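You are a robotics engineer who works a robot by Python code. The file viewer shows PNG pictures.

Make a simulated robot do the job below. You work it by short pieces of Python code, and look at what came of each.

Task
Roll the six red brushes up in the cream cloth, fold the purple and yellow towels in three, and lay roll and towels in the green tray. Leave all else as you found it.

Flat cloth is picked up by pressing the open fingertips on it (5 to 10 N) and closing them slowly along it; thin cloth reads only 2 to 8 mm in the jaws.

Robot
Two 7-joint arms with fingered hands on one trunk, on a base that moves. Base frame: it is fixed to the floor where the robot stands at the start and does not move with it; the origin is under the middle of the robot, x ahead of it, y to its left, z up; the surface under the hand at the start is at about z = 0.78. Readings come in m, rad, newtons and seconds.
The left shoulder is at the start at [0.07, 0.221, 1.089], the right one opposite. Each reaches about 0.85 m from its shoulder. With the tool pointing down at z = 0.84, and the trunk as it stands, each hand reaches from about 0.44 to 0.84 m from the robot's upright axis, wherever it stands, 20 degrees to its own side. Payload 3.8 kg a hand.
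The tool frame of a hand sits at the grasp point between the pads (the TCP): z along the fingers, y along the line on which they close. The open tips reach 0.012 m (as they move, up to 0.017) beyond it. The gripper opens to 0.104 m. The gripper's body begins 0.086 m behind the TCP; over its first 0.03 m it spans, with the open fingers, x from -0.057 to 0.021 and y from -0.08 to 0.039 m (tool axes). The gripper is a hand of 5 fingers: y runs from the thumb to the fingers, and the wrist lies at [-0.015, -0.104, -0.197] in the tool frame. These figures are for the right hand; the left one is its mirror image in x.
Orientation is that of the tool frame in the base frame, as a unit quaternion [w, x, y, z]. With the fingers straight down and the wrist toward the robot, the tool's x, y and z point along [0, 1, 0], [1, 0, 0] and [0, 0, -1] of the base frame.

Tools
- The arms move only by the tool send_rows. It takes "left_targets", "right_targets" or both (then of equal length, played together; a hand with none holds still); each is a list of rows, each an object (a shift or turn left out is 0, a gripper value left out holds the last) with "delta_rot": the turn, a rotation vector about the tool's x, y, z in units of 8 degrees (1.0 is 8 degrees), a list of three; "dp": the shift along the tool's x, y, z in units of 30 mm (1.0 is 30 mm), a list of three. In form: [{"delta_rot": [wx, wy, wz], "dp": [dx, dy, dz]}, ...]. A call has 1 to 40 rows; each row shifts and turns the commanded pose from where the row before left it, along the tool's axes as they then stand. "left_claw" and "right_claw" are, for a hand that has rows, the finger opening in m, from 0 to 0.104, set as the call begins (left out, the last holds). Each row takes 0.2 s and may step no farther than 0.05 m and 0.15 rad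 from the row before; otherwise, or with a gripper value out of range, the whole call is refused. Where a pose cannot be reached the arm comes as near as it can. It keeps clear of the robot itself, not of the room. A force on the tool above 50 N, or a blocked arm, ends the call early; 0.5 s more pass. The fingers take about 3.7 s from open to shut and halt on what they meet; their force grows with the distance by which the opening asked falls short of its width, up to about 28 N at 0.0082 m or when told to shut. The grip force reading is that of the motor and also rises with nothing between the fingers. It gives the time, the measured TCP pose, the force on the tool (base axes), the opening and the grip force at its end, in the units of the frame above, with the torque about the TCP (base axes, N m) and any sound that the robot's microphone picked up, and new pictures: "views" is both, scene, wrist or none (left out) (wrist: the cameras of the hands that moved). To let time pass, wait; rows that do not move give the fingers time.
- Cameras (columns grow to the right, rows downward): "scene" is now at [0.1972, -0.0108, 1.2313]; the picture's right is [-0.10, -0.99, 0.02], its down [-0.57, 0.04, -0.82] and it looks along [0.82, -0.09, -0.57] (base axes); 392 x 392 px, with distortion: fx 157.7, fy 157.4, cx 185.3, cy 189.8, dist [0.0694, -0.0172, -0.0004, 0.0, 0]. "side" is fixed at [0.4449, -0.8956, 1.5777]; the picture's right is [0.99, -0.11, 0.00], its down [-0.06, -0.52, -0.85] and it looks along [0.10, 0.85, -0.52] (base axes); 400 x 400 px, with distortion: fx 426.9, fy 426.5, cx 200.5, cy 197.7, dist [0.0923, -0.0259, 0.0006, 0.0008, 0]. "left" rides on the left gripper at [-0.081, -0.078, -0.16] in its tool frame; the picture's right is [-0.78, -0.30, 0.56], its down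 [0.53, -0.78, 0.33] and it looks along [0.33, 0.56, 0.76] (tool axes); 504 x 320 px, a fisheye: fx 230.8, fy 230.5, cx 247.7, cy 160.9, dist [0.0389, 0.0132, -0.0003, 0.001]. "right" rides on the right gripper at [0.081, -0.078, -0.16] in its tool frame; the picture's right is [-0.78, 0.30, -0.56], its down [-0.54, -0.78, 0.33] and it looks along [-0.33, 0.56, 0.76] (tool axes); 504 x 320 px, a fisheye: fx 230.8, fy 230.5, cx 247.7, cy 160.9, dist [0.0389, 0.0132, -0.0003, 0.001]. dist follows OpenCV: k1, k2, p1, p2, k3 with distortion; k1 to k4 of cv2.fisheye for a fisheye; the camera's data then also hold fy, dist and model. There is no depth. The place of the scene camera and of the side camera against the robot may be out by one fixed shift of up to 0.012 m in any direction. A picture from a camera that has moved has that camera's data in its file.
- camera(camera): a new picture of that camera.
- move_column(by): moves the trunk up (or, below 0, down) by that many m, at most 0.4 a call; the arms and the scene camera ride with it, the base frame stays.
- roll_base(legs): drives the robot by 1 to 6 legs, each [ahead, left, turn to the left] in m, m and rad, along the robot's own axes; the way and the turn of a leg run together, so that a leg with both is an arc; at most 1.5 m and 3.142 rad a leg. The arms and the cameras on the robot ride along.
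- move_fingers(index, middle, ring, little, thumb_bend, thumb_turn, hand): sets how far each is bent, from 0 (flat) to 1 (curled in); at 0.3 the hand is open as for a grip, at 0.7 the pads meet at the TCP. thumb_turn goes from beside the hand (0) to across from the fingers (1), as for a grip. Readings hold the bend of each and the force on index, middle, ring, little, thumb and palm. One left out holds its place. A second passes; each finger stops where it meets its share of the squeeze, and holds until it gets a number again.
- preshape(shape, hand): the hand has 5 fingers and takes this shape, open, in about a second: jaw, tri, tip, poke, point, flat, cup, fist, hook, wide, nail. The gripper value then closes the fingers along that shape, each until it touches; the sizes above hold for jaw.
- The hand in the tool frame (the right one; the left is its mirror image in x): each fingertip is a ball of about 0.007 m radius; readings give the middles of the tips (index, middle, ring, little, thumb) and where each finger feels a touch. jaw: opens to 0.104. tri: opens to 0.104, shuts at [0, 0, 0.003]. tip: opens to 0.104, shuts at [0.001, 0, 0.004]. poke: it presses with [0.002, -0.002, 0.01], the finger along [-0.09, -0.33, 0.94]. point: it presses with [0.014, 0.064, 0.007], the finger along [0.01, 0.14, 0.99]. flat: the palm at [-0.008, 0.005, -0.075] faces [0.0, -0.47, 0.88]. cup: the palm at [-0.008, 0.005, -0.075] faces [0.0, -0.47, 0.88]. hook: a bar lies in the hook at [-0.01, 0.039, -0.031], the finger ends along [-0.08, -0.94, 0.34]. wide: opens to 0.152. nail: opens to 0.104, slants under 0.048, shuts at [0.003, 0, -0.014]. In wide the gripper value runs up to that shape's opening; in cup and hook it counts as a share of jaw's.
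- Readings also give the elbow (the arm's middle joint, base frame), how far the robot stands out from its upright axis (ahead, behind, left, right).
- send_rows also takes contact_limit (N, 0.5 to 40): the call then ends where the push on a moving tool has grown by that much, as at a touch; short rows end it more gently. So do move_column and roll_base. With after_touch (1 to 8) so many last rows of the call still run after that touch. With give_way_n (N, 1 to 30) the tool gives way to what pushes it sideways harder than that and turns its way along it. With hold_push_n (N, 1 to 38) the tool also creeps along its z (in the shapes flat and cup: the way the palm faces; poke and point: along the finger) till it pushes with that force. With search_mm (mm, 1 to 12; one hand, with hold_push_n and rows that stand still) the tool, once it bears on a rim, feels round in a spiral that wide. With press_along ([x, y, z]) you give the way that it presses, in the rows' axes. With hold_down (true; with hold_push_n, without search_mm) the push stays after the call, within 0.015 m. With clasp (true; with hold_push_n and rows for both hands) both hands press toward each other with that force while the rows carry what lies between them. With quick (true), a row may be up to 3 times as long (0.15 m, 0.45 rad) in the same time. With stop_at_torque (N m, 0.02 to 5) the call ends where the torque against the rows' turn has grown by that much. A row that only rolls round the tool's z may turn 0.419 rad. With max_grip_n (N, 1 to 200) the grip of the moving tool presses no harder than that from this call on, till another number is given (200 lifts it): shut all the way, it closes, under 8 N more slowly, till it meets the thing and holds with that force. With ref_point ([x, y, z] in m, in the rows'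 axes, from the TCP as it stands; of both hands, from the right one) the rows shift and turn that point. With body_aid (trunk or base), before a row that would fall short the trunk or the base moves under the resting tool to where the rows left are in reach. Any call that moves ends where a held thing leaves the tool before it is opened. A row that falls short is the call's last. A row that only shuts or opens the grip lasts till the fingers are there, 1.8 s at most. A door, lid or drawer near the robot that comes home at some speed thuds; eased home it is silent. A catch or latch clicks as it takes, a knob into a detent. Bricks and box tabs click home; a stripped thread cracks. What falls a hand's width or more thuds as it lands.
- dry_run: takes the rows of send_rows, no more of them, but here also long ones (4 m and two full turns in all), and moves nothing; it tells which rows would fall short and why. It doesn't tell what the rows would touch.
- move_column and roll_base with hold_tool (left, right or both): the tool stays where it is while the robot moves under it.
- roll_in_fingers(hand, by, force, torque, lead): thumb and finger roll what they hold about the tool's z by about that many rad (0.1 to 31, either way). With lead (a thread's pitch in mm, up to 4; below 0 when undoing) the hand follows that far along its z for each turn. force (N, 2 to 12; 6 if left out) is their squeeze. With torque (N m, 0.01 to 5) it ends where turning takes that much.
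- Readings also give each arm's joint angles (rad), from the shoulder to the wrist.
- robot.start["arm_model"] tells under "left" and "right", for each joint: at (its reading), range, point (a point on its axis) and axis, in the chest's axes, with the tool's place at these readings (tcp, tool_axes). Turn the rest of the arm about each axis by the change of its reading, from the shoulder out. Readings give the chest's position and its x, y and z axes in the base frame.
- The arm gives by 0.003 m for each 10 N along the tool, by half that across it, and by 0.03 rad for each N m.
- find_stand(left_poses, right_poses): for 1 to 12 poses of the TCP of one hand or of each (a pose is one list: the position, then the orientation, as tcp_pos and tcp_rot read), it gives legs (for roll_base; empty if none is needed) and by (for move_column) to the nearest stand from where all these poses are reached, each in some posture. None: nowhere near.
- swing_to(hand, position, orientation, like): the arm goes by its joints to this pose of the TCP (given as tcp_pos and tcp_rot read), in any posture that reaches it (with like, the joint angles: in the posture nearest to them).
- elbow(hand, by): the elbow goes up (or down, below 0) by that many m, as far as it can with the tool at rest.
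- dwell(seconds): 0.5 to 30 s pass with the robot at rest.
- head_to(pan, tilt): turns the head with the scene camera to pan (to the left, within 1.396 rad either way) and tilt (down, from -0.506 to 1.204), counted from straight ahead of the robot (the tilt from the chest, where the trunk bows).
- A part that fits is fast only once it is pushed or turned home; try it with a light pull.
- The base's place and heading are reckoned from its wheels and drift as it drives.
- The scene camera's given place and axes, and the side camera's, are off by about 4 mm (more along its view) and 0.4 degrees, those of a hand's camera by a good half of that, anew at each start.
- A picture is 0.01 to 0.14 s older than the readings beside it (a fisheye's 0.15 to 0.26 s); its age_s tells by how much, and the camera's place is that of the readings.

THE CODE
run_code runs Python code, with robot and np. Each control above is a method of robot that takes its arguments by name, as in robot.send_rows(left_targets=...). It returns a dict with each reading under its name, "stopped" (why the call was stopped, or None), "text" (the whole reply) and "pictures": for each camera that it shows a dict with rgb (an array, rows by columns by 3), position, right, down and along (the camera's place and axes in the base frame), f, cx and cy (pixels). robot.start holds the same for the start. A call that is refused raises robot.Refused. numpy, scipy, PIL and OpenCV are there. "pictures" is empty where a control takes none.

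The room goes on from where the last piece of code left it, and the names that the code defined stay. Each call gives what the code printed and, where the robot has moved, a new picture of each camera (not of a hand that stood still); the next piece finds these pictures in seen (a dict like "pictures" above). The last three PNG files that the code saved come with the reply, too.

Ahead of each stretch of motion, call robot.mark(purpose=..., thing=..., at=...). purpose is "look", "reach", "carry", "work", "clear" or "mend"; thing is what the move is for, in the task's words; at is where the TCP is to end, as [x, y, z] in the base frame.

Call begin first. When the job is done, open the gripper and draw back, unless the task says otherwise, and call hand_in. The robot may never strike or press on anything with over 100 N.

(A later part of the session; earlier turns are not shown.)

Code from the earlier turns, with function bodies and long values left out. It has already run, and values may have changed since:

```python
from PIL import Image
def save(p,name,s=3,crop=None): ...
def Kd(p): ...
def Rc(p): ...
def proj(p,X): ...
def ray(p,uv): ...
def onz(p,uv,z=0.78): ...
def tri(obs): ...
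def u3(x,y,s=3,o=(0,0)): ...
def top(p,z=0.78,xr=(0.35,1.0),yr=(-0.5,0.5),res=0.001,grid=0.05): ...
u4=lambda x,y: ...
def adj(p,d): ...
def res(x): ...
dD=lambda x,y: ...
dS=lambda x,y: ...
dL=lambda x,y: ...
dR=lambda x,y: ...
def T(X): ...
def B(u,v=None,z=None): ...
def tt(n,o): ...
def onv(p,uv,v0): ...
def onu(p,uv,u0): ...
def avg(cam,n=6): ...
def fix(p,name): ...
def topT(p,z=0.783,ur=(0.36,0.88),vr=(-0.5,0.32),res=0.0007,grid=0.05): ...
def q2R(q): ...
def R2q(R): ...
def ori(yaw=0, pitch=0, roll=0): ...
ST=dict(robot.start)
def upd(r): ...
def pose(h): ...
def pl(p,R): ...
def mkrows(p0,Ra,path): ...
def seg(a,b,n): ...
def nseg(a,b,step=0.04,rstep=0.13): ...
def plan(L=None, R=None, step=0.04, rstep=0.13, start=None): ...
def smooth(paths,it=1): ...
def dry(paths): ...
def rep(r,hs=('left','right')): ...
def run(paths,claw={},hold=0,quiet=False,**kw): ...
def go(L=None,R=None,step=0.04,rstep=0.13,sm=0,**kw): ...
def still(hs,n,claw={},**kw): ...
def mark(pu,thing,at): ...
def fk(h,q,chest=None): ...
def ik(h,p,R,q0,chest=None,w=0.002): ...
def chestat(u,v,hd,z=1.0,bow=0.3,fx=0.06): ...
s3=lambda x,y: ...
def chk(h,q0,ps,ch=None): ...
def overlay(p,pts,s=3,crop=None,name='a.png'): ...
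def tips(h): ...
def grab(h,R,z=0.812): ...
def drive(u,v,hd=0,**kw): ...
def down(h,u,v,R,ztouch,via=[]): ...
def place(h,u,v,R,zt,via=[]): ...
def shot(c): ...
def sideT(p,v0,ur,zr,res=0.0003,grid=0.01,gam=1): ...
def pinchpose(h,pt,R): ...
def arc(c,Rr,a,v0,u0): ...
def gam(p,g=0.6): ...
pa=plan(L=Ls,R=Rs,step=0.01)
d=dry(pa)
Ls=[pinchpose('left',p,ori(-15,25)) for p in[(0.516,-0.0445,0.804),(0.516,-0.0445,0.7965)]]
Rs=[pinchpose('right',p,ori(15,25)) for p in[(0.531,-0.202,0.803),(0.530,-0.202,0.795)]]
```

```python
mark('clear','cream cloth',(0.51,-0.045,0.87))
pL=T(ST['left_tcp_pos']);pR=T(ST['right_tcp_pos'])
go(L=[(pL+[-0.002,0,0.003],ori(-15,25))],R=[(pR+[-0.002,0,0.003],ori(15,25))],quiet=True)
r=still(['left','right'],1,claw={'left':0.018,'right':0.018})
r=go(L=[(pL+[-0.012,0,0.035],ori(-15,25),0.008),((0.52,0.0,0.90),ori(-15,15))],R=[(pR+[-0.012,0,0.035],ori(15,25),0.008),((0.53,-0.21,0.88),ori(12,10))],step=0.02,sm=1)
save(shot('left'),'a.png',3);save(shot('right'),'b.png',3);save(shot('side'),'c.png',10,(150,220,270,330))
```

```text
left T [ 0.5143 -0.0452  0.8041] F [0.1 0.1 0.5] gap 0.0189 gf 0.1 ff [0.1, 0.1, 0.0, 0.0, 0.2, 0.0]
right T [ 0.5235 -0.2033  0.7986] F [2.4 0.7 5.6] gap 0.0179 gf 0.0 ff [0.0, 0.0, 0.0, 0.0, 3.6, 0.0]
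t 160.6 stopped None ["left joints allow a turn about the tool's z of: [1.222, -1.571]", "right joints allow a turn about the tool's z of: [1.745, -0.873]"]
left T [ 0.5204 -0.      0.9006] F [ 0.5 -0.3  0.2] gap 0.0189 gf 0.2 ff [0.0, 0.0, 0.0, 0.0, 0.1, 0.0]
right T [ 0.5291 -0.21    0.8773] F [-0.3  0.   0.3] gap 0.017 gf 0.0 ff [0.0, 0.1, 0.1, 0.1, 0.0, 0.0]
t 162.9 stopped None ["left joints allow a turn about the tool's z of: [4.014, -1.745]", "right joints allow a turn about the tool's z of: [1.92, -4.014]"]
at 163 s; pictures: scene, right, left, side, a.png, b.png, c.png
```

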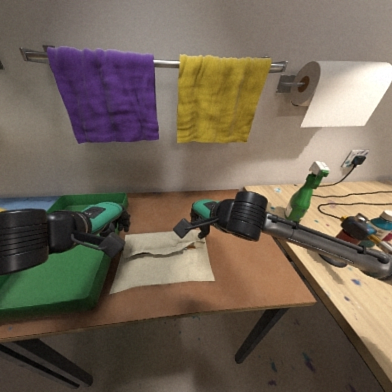

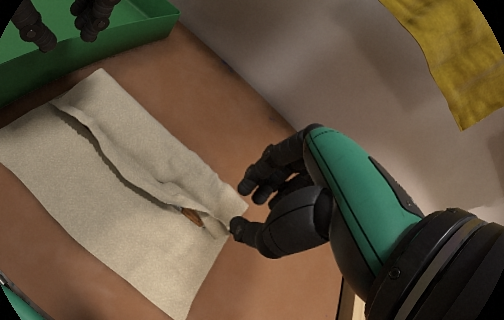

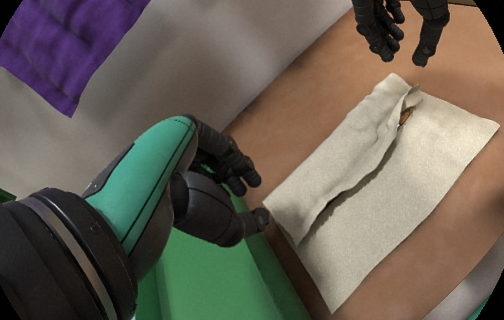

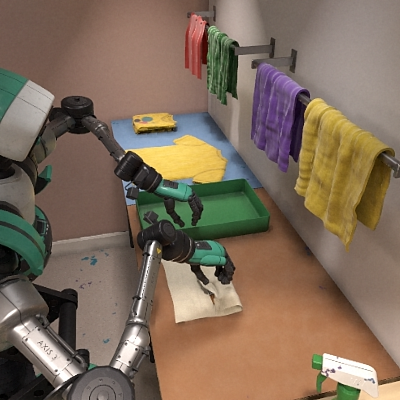

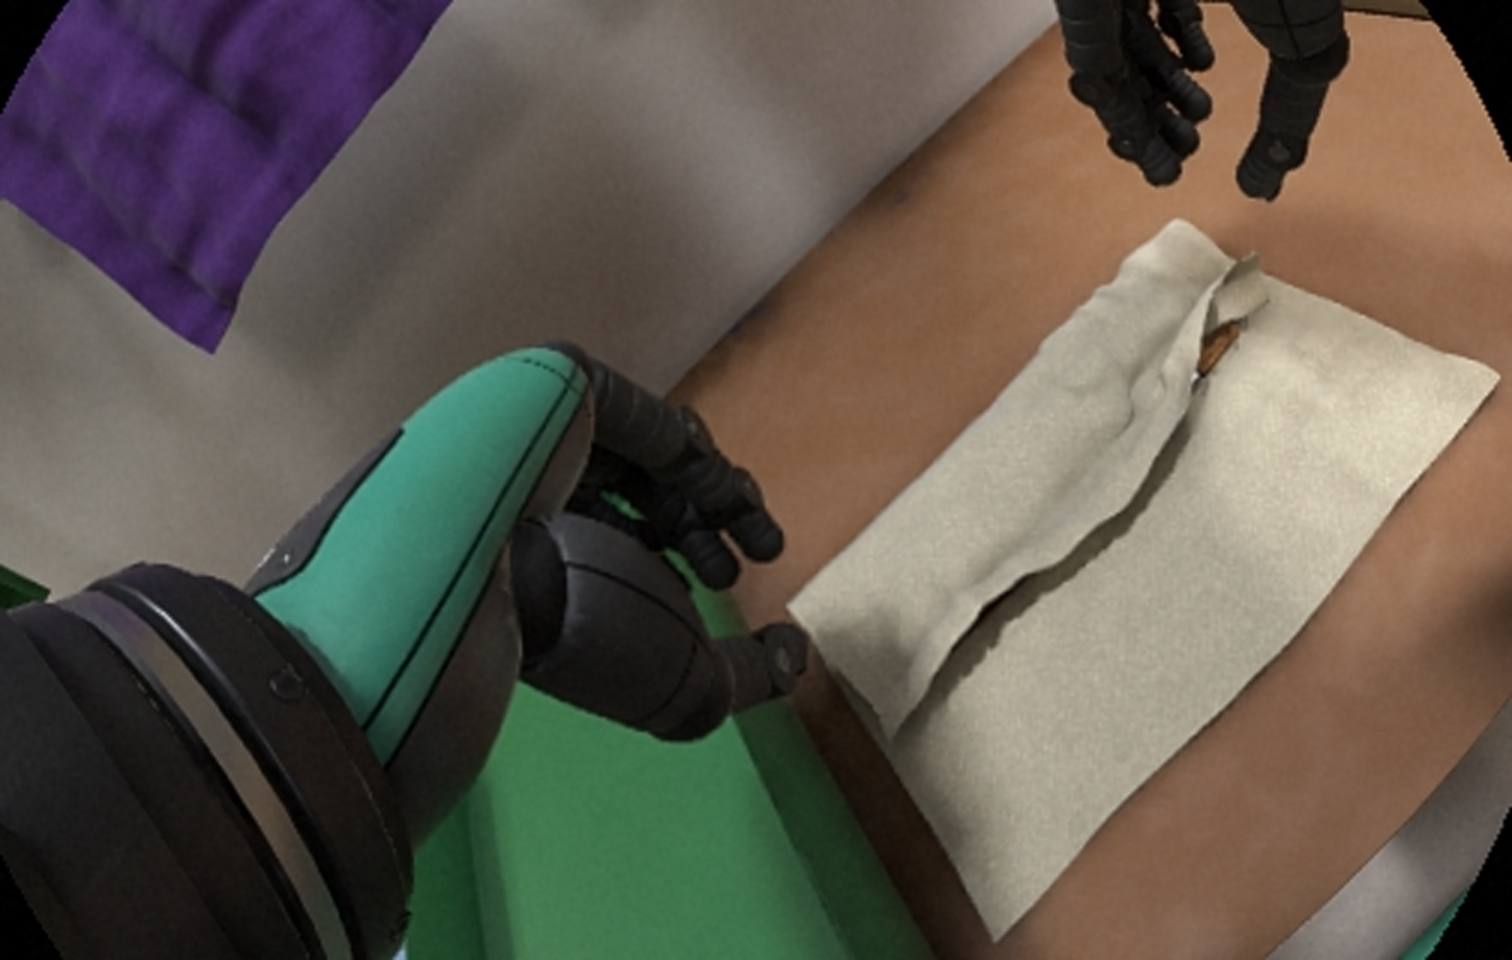

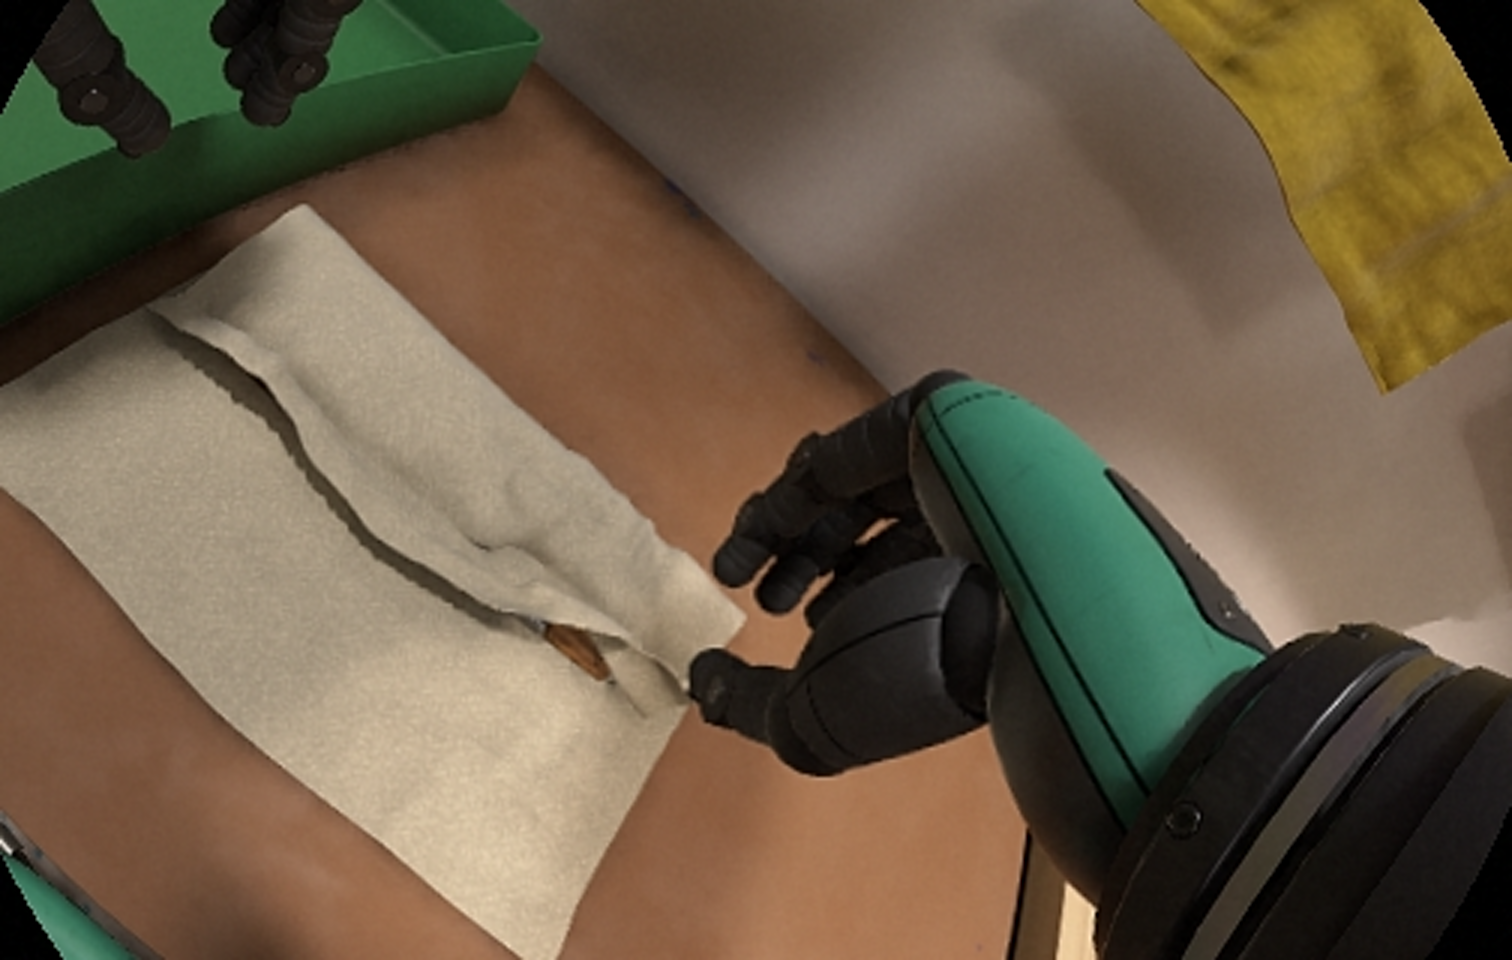

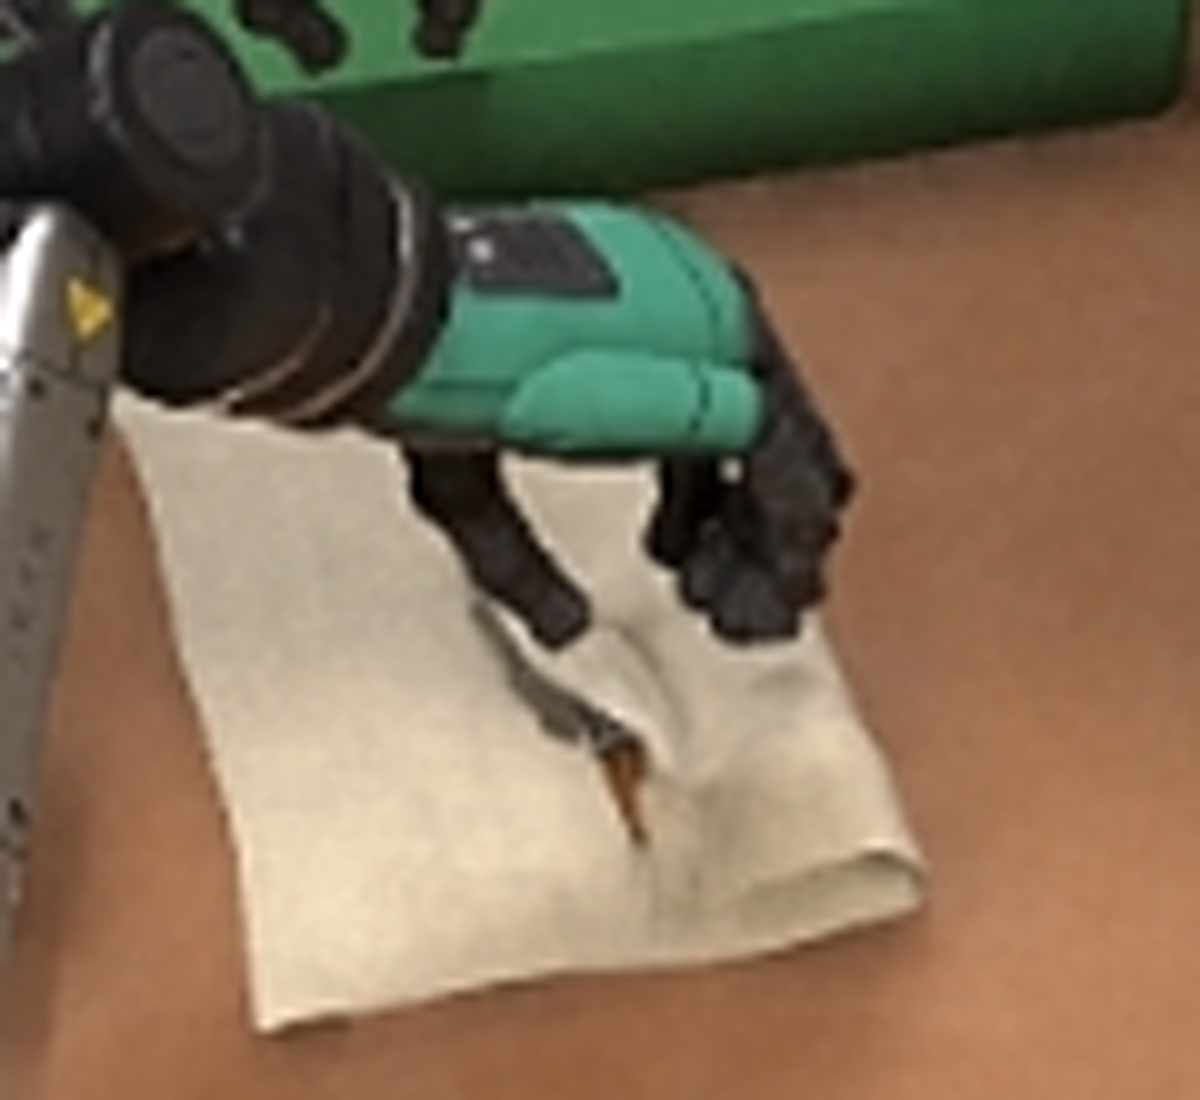

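```python
pl_=avg('left',4);pr_=avg('right',4)
Image.fromarray(topT(pl_,0.797,(0.39,0.65),(-0.28,0.06),0.0003,0.02)).save('a.png')
Image.fromarray(topT(pr_,0.793,(0.39,0.65),(-0.28,0.06),0.0003,0.02)).save('b.png')
save(fix(avg('scene',4),'scene'),'c.png',10,(100,215,225,305))
o=lambda p,x,y:(p,u3(x,y))
tt('tip',[o(pl_,1237,325),o(pr_,607,678)]);tt('ferrule',[o(pl_,1200,372),o(pr_,547,628)])
tt('fold L',[o(pl_,788,605),o(pr_,303,205)]);tt('fold R',[o(pl_,1178,219),o(pr_,745,617)]);tt('corner L',[o(pl_,890,738),o(pr_,148,305)])
```

```text
tip [ 0.5609 -0.1402  0.7945] table [ 0.5385 -0.2103  0.7945] [0.0058, 0.0058]
ferrule [ 0.5567 -0.1114  0.7941] table [ 0.538  -0.1812  0.7941] [0.005, 0.005]
fold L [0.59   0.093  0.8045] table [0.597  0.0173 0.8045] [0.0056, 0.0056]
fold R [ 0.6216 -0.167   0.8068] table [ 0.5953 -0.2446  0.8068] [0.0051, 0.0051]
corner L [0.5116 0.0797 0.793 ] table [0.5176 0.014  0.793 ] [0.0048, 0.0048]
at 163 s; pictures: a.png, b.png, c.png
```

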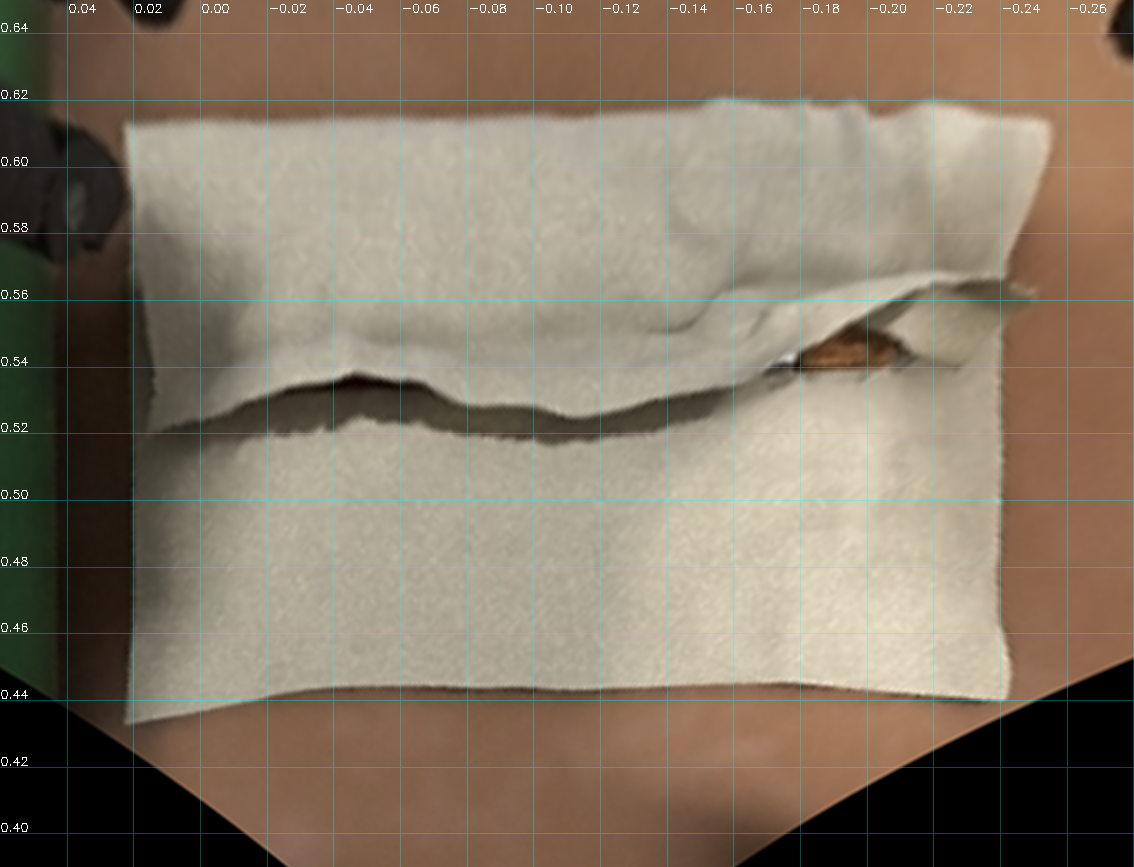

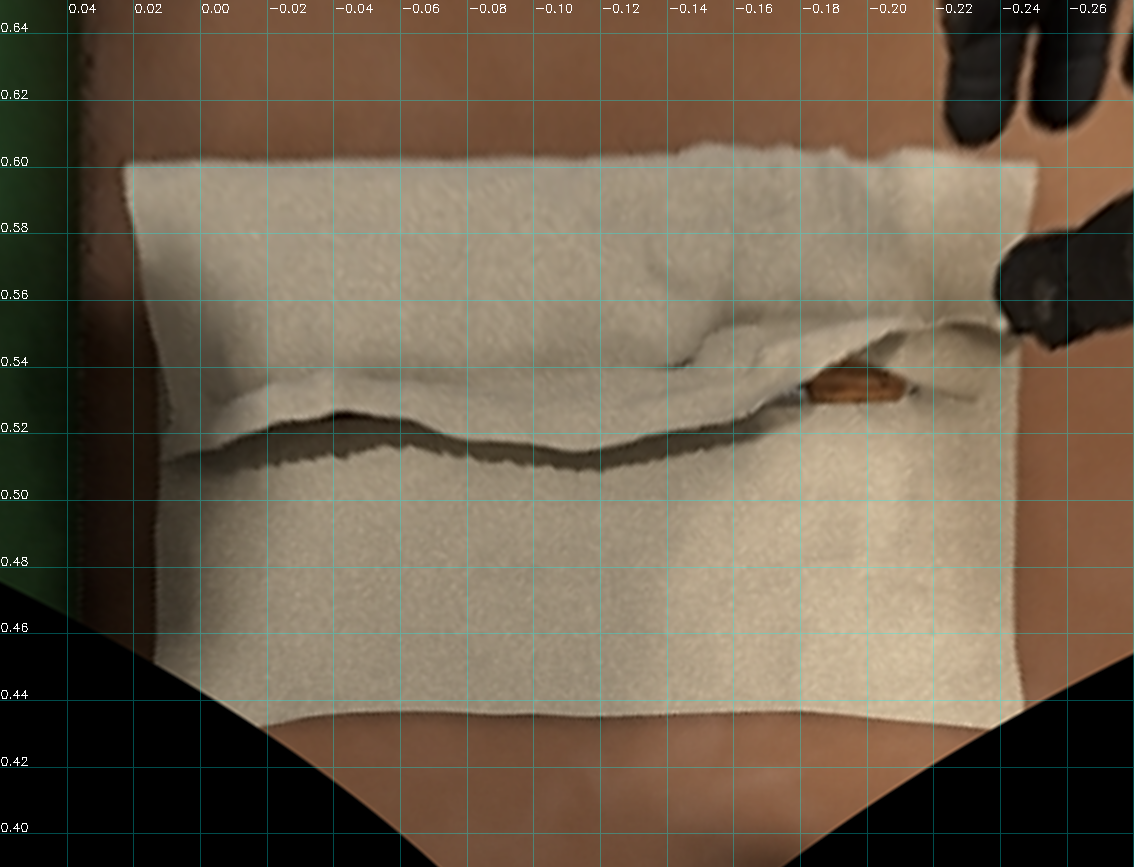

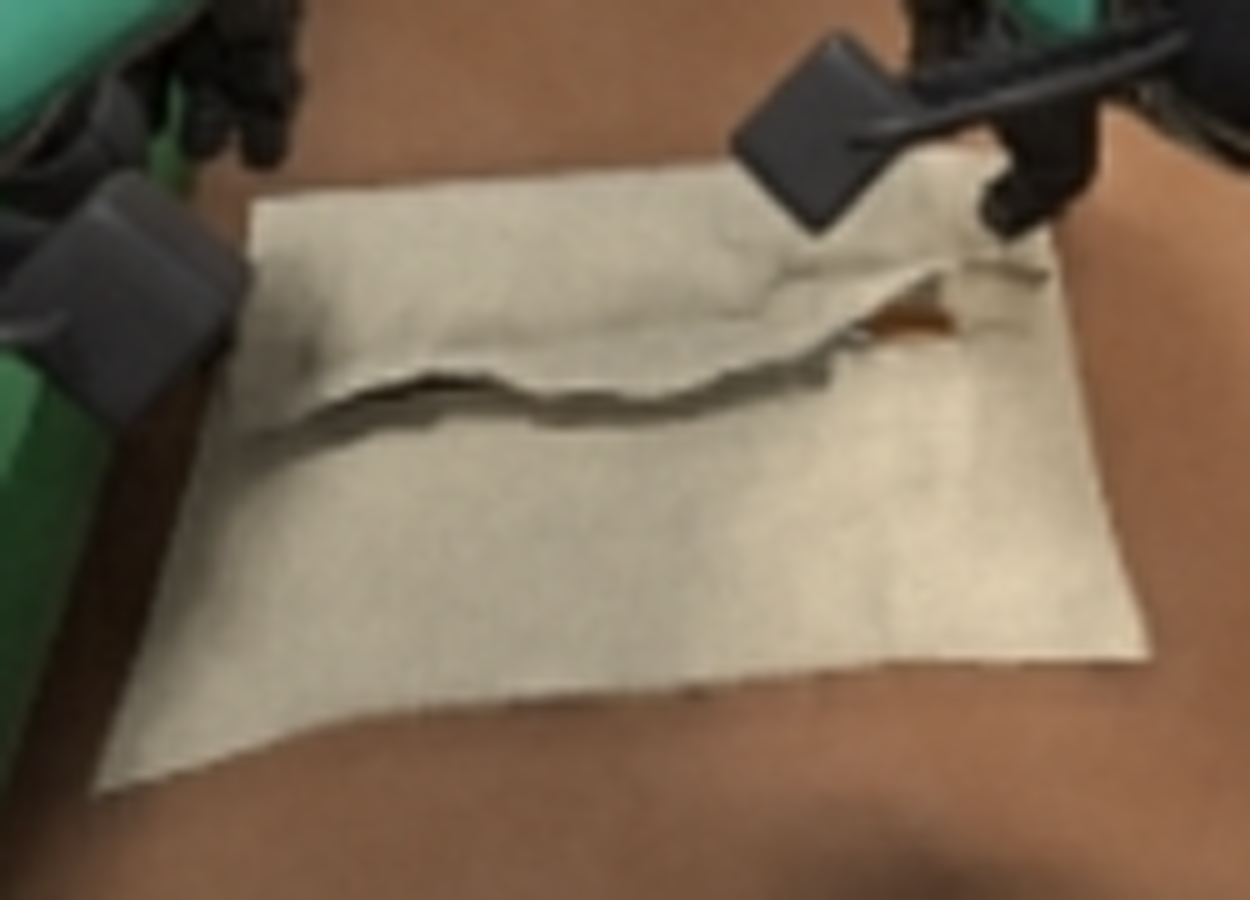

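```python
mark('reach','cream cloth',(0.56,-0.115,0.798))
pa=smooth(plan(L=[((0.50,0.05,0.91),ori(-20,15)),((0.50,0.06,0.91),ori(-22,15))],R=[((0.55,-0.16,0.875),ori(5,5)),((0.559,-0.113,0.85),ori(0,0))],step=0.012),1);print(dry(pa))
r=run(pa,claw={'right':0.086})
if ST['right_finger_gap']<0.082: still(['right'],1,claw={'right':0.086})
r=go(R=[((0.559,-0.113,0.7985),ori(0,0))],step=0.008,contact_limit=3)
print(T(tips('right')))
save(shot('left'),'a.png',4,(200,30,504,320));save(shot('right'),'b.png',3);save(shot('side'),'c.png',10,(150,220,270,330))
```

```text
every row is in reach
left fingertips at the last pose, as now bent (base frame): [[0.502, 0.113, 0.91], [0.507, 0.129, 0.91], [0.51, 0.146, 0.914], [0.513, 0.161, 0.926], [0.473, 0.127, 0.902]]
right fingertips at the last pose, as now bent (base frame): [[0.585, -0.034, 0.846], [0.587, -0.05, 0.846], [0.589, -0.067, 0.85], [0.594, -0.081, 0.862], [0.553, -0.044, 0.847]]
left T [0.5001 0.0603 0.9093] F [ 0.8 -0.1 -0.1] gap 0.0189 gf 0.0 ff [0.1, 0.1, 0.0, 0.1, 0.0, 0.1]
right T [ 0.5597 -0.1129  0.8502] F [ 0.   0.2 -0.1] gap 0.0888 gf 0.0 ff [0.0, 0.1, 0.0, 0.0, 0.0, 0.0]
t 165.4 stopped None ["left joints allow a turn about the tool's z of: [3.84, -1.92]", "right joints allow a turn about the tool's z of: [2.094, -3.665]"]
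right T [ 0.559  -0.1135  0.7981] F [-0.3  0.1 -0.1] gap 0.0888 gf 0.1 ff [0.0, 0.0, 0.0, 0.0, 0.0, 0.0]
t 167.9 stopped None ["right joints allow a turn about the tool's z of: [2.094, -3.665]"]
[[ 0.6093 -0.107   0.7947]
 [ 0.6087 -0.124   0.7937]
 [ 0.6101 -0.1416  0.7981]
 [ 0.61   -0.1563  0.8141]
 [ 0.5079 -0.1138  0.794 ]]
at 168 s; pictures: scene, right, left, side, a.png, b.png, c.png
```

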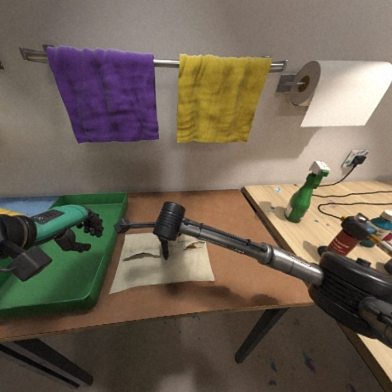

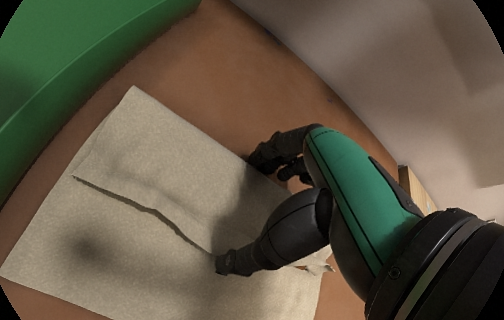

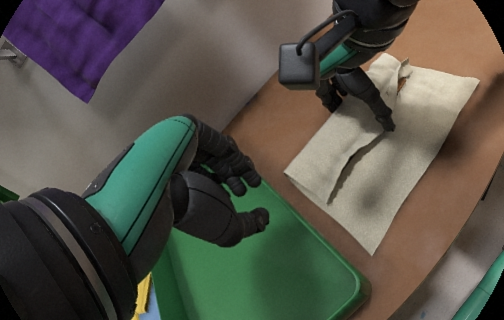

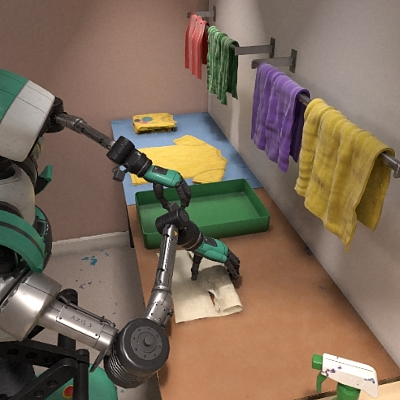

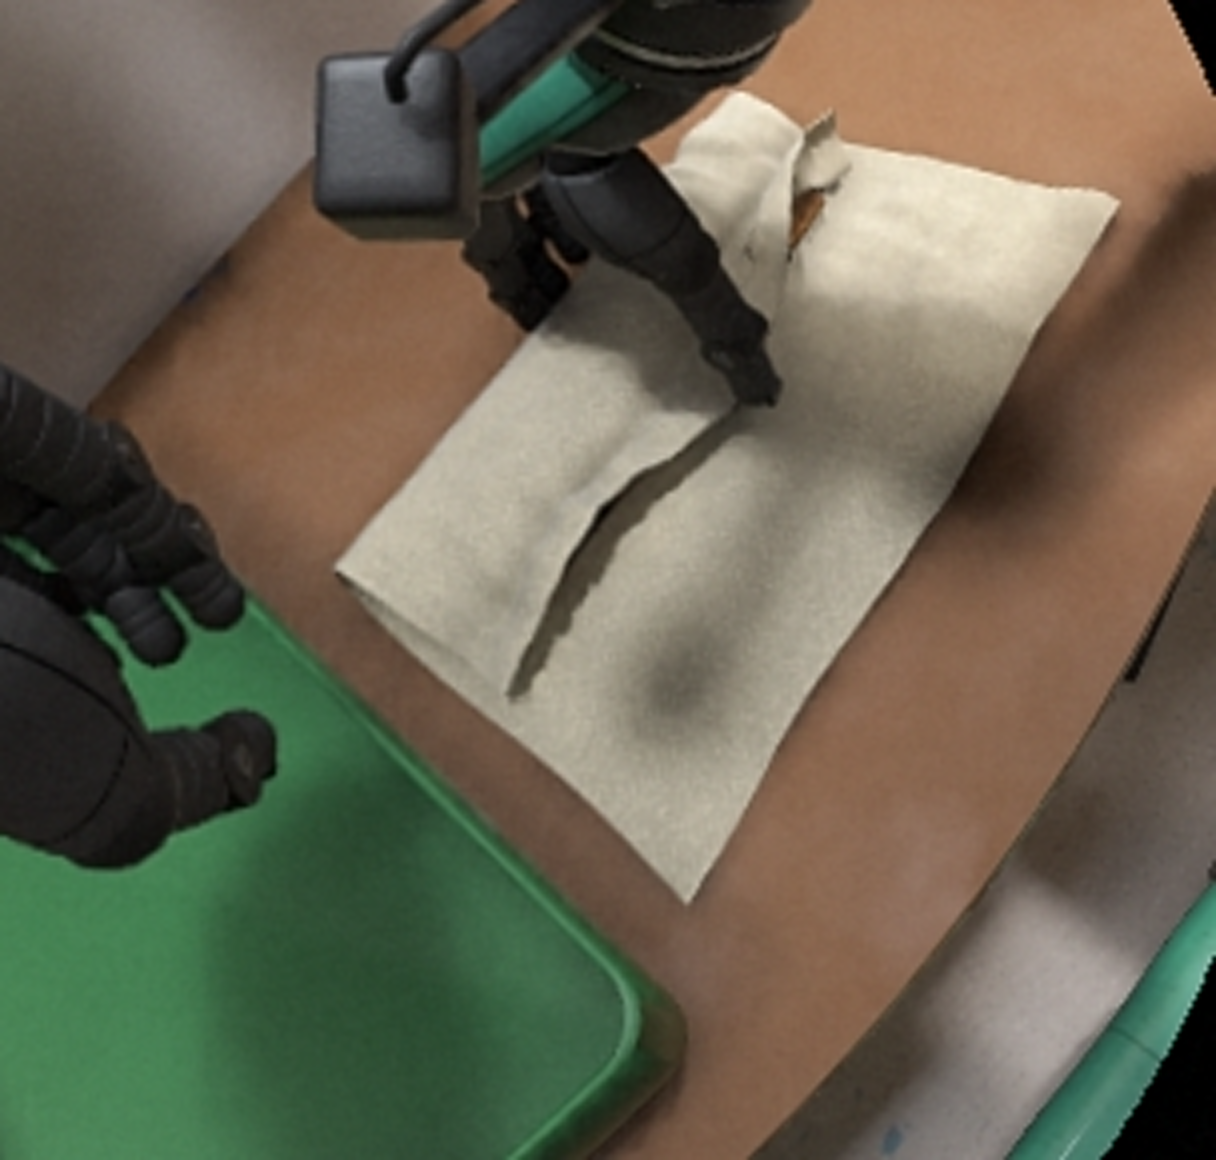

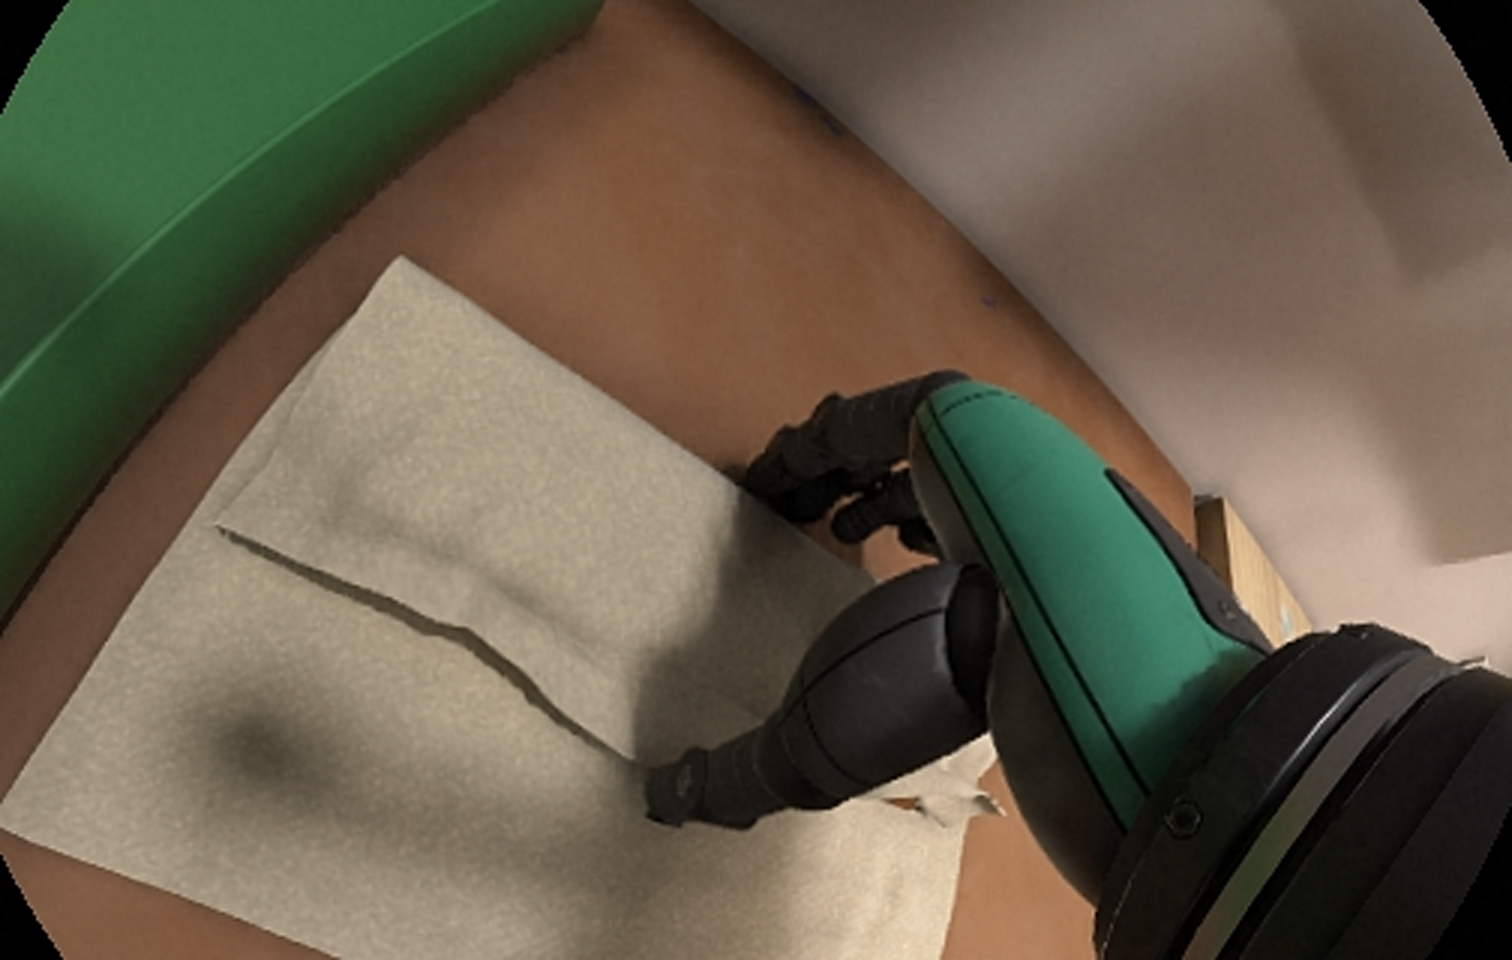

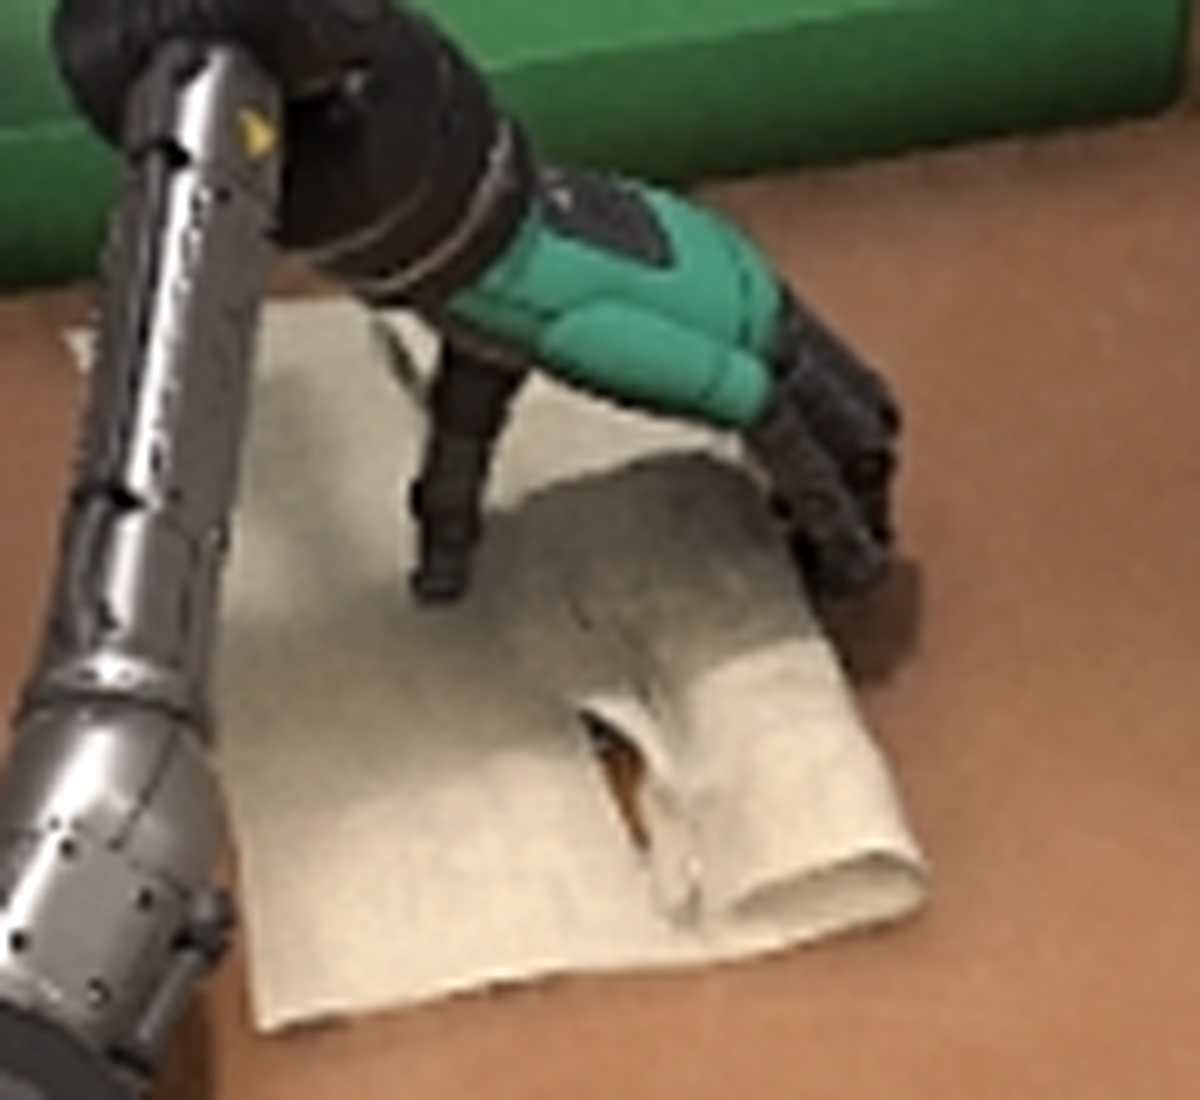

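```python
mark('work','cream cloth',(0.566,-0.113,0.798))
r=go(R=[((0.566,-0.113,0.7975),ori(0,0))],step=0.0012,claw={'right':0.03},max_grip_n=6,hold=5)
print(T(tips('right')))
save(shot('left'),'a.png',5,(260,30,504,280));save(shot('right'),'b.png',3);save(shot('side'),'c.png',10,(150,220,270,330))
```

```text
right T [ 0.5666 -0.1122  0.8027] F [ 0.3 -0.1  8.8] gap 0.0276 gf 2.2 ff [0.1, 0.0, 0.2, 0.0, 0.5, 0.0]
t 170.6 stopped None ["right joints allow a turn about the tool's z of: [2.269, -2.967]"]
[[ 0.5825 -0.1058  0.7987]
 [ 0.5825 -0.1234  0.7988]
 [ 0.5802 -0.1412  0.8014]
 [ 0.5794 -0.1555  0.8135]
 [ 0.5375 -0.1124  0.7999]]
at 172 s; pictures: scene, right, side, a.png, b.png, c.png
```

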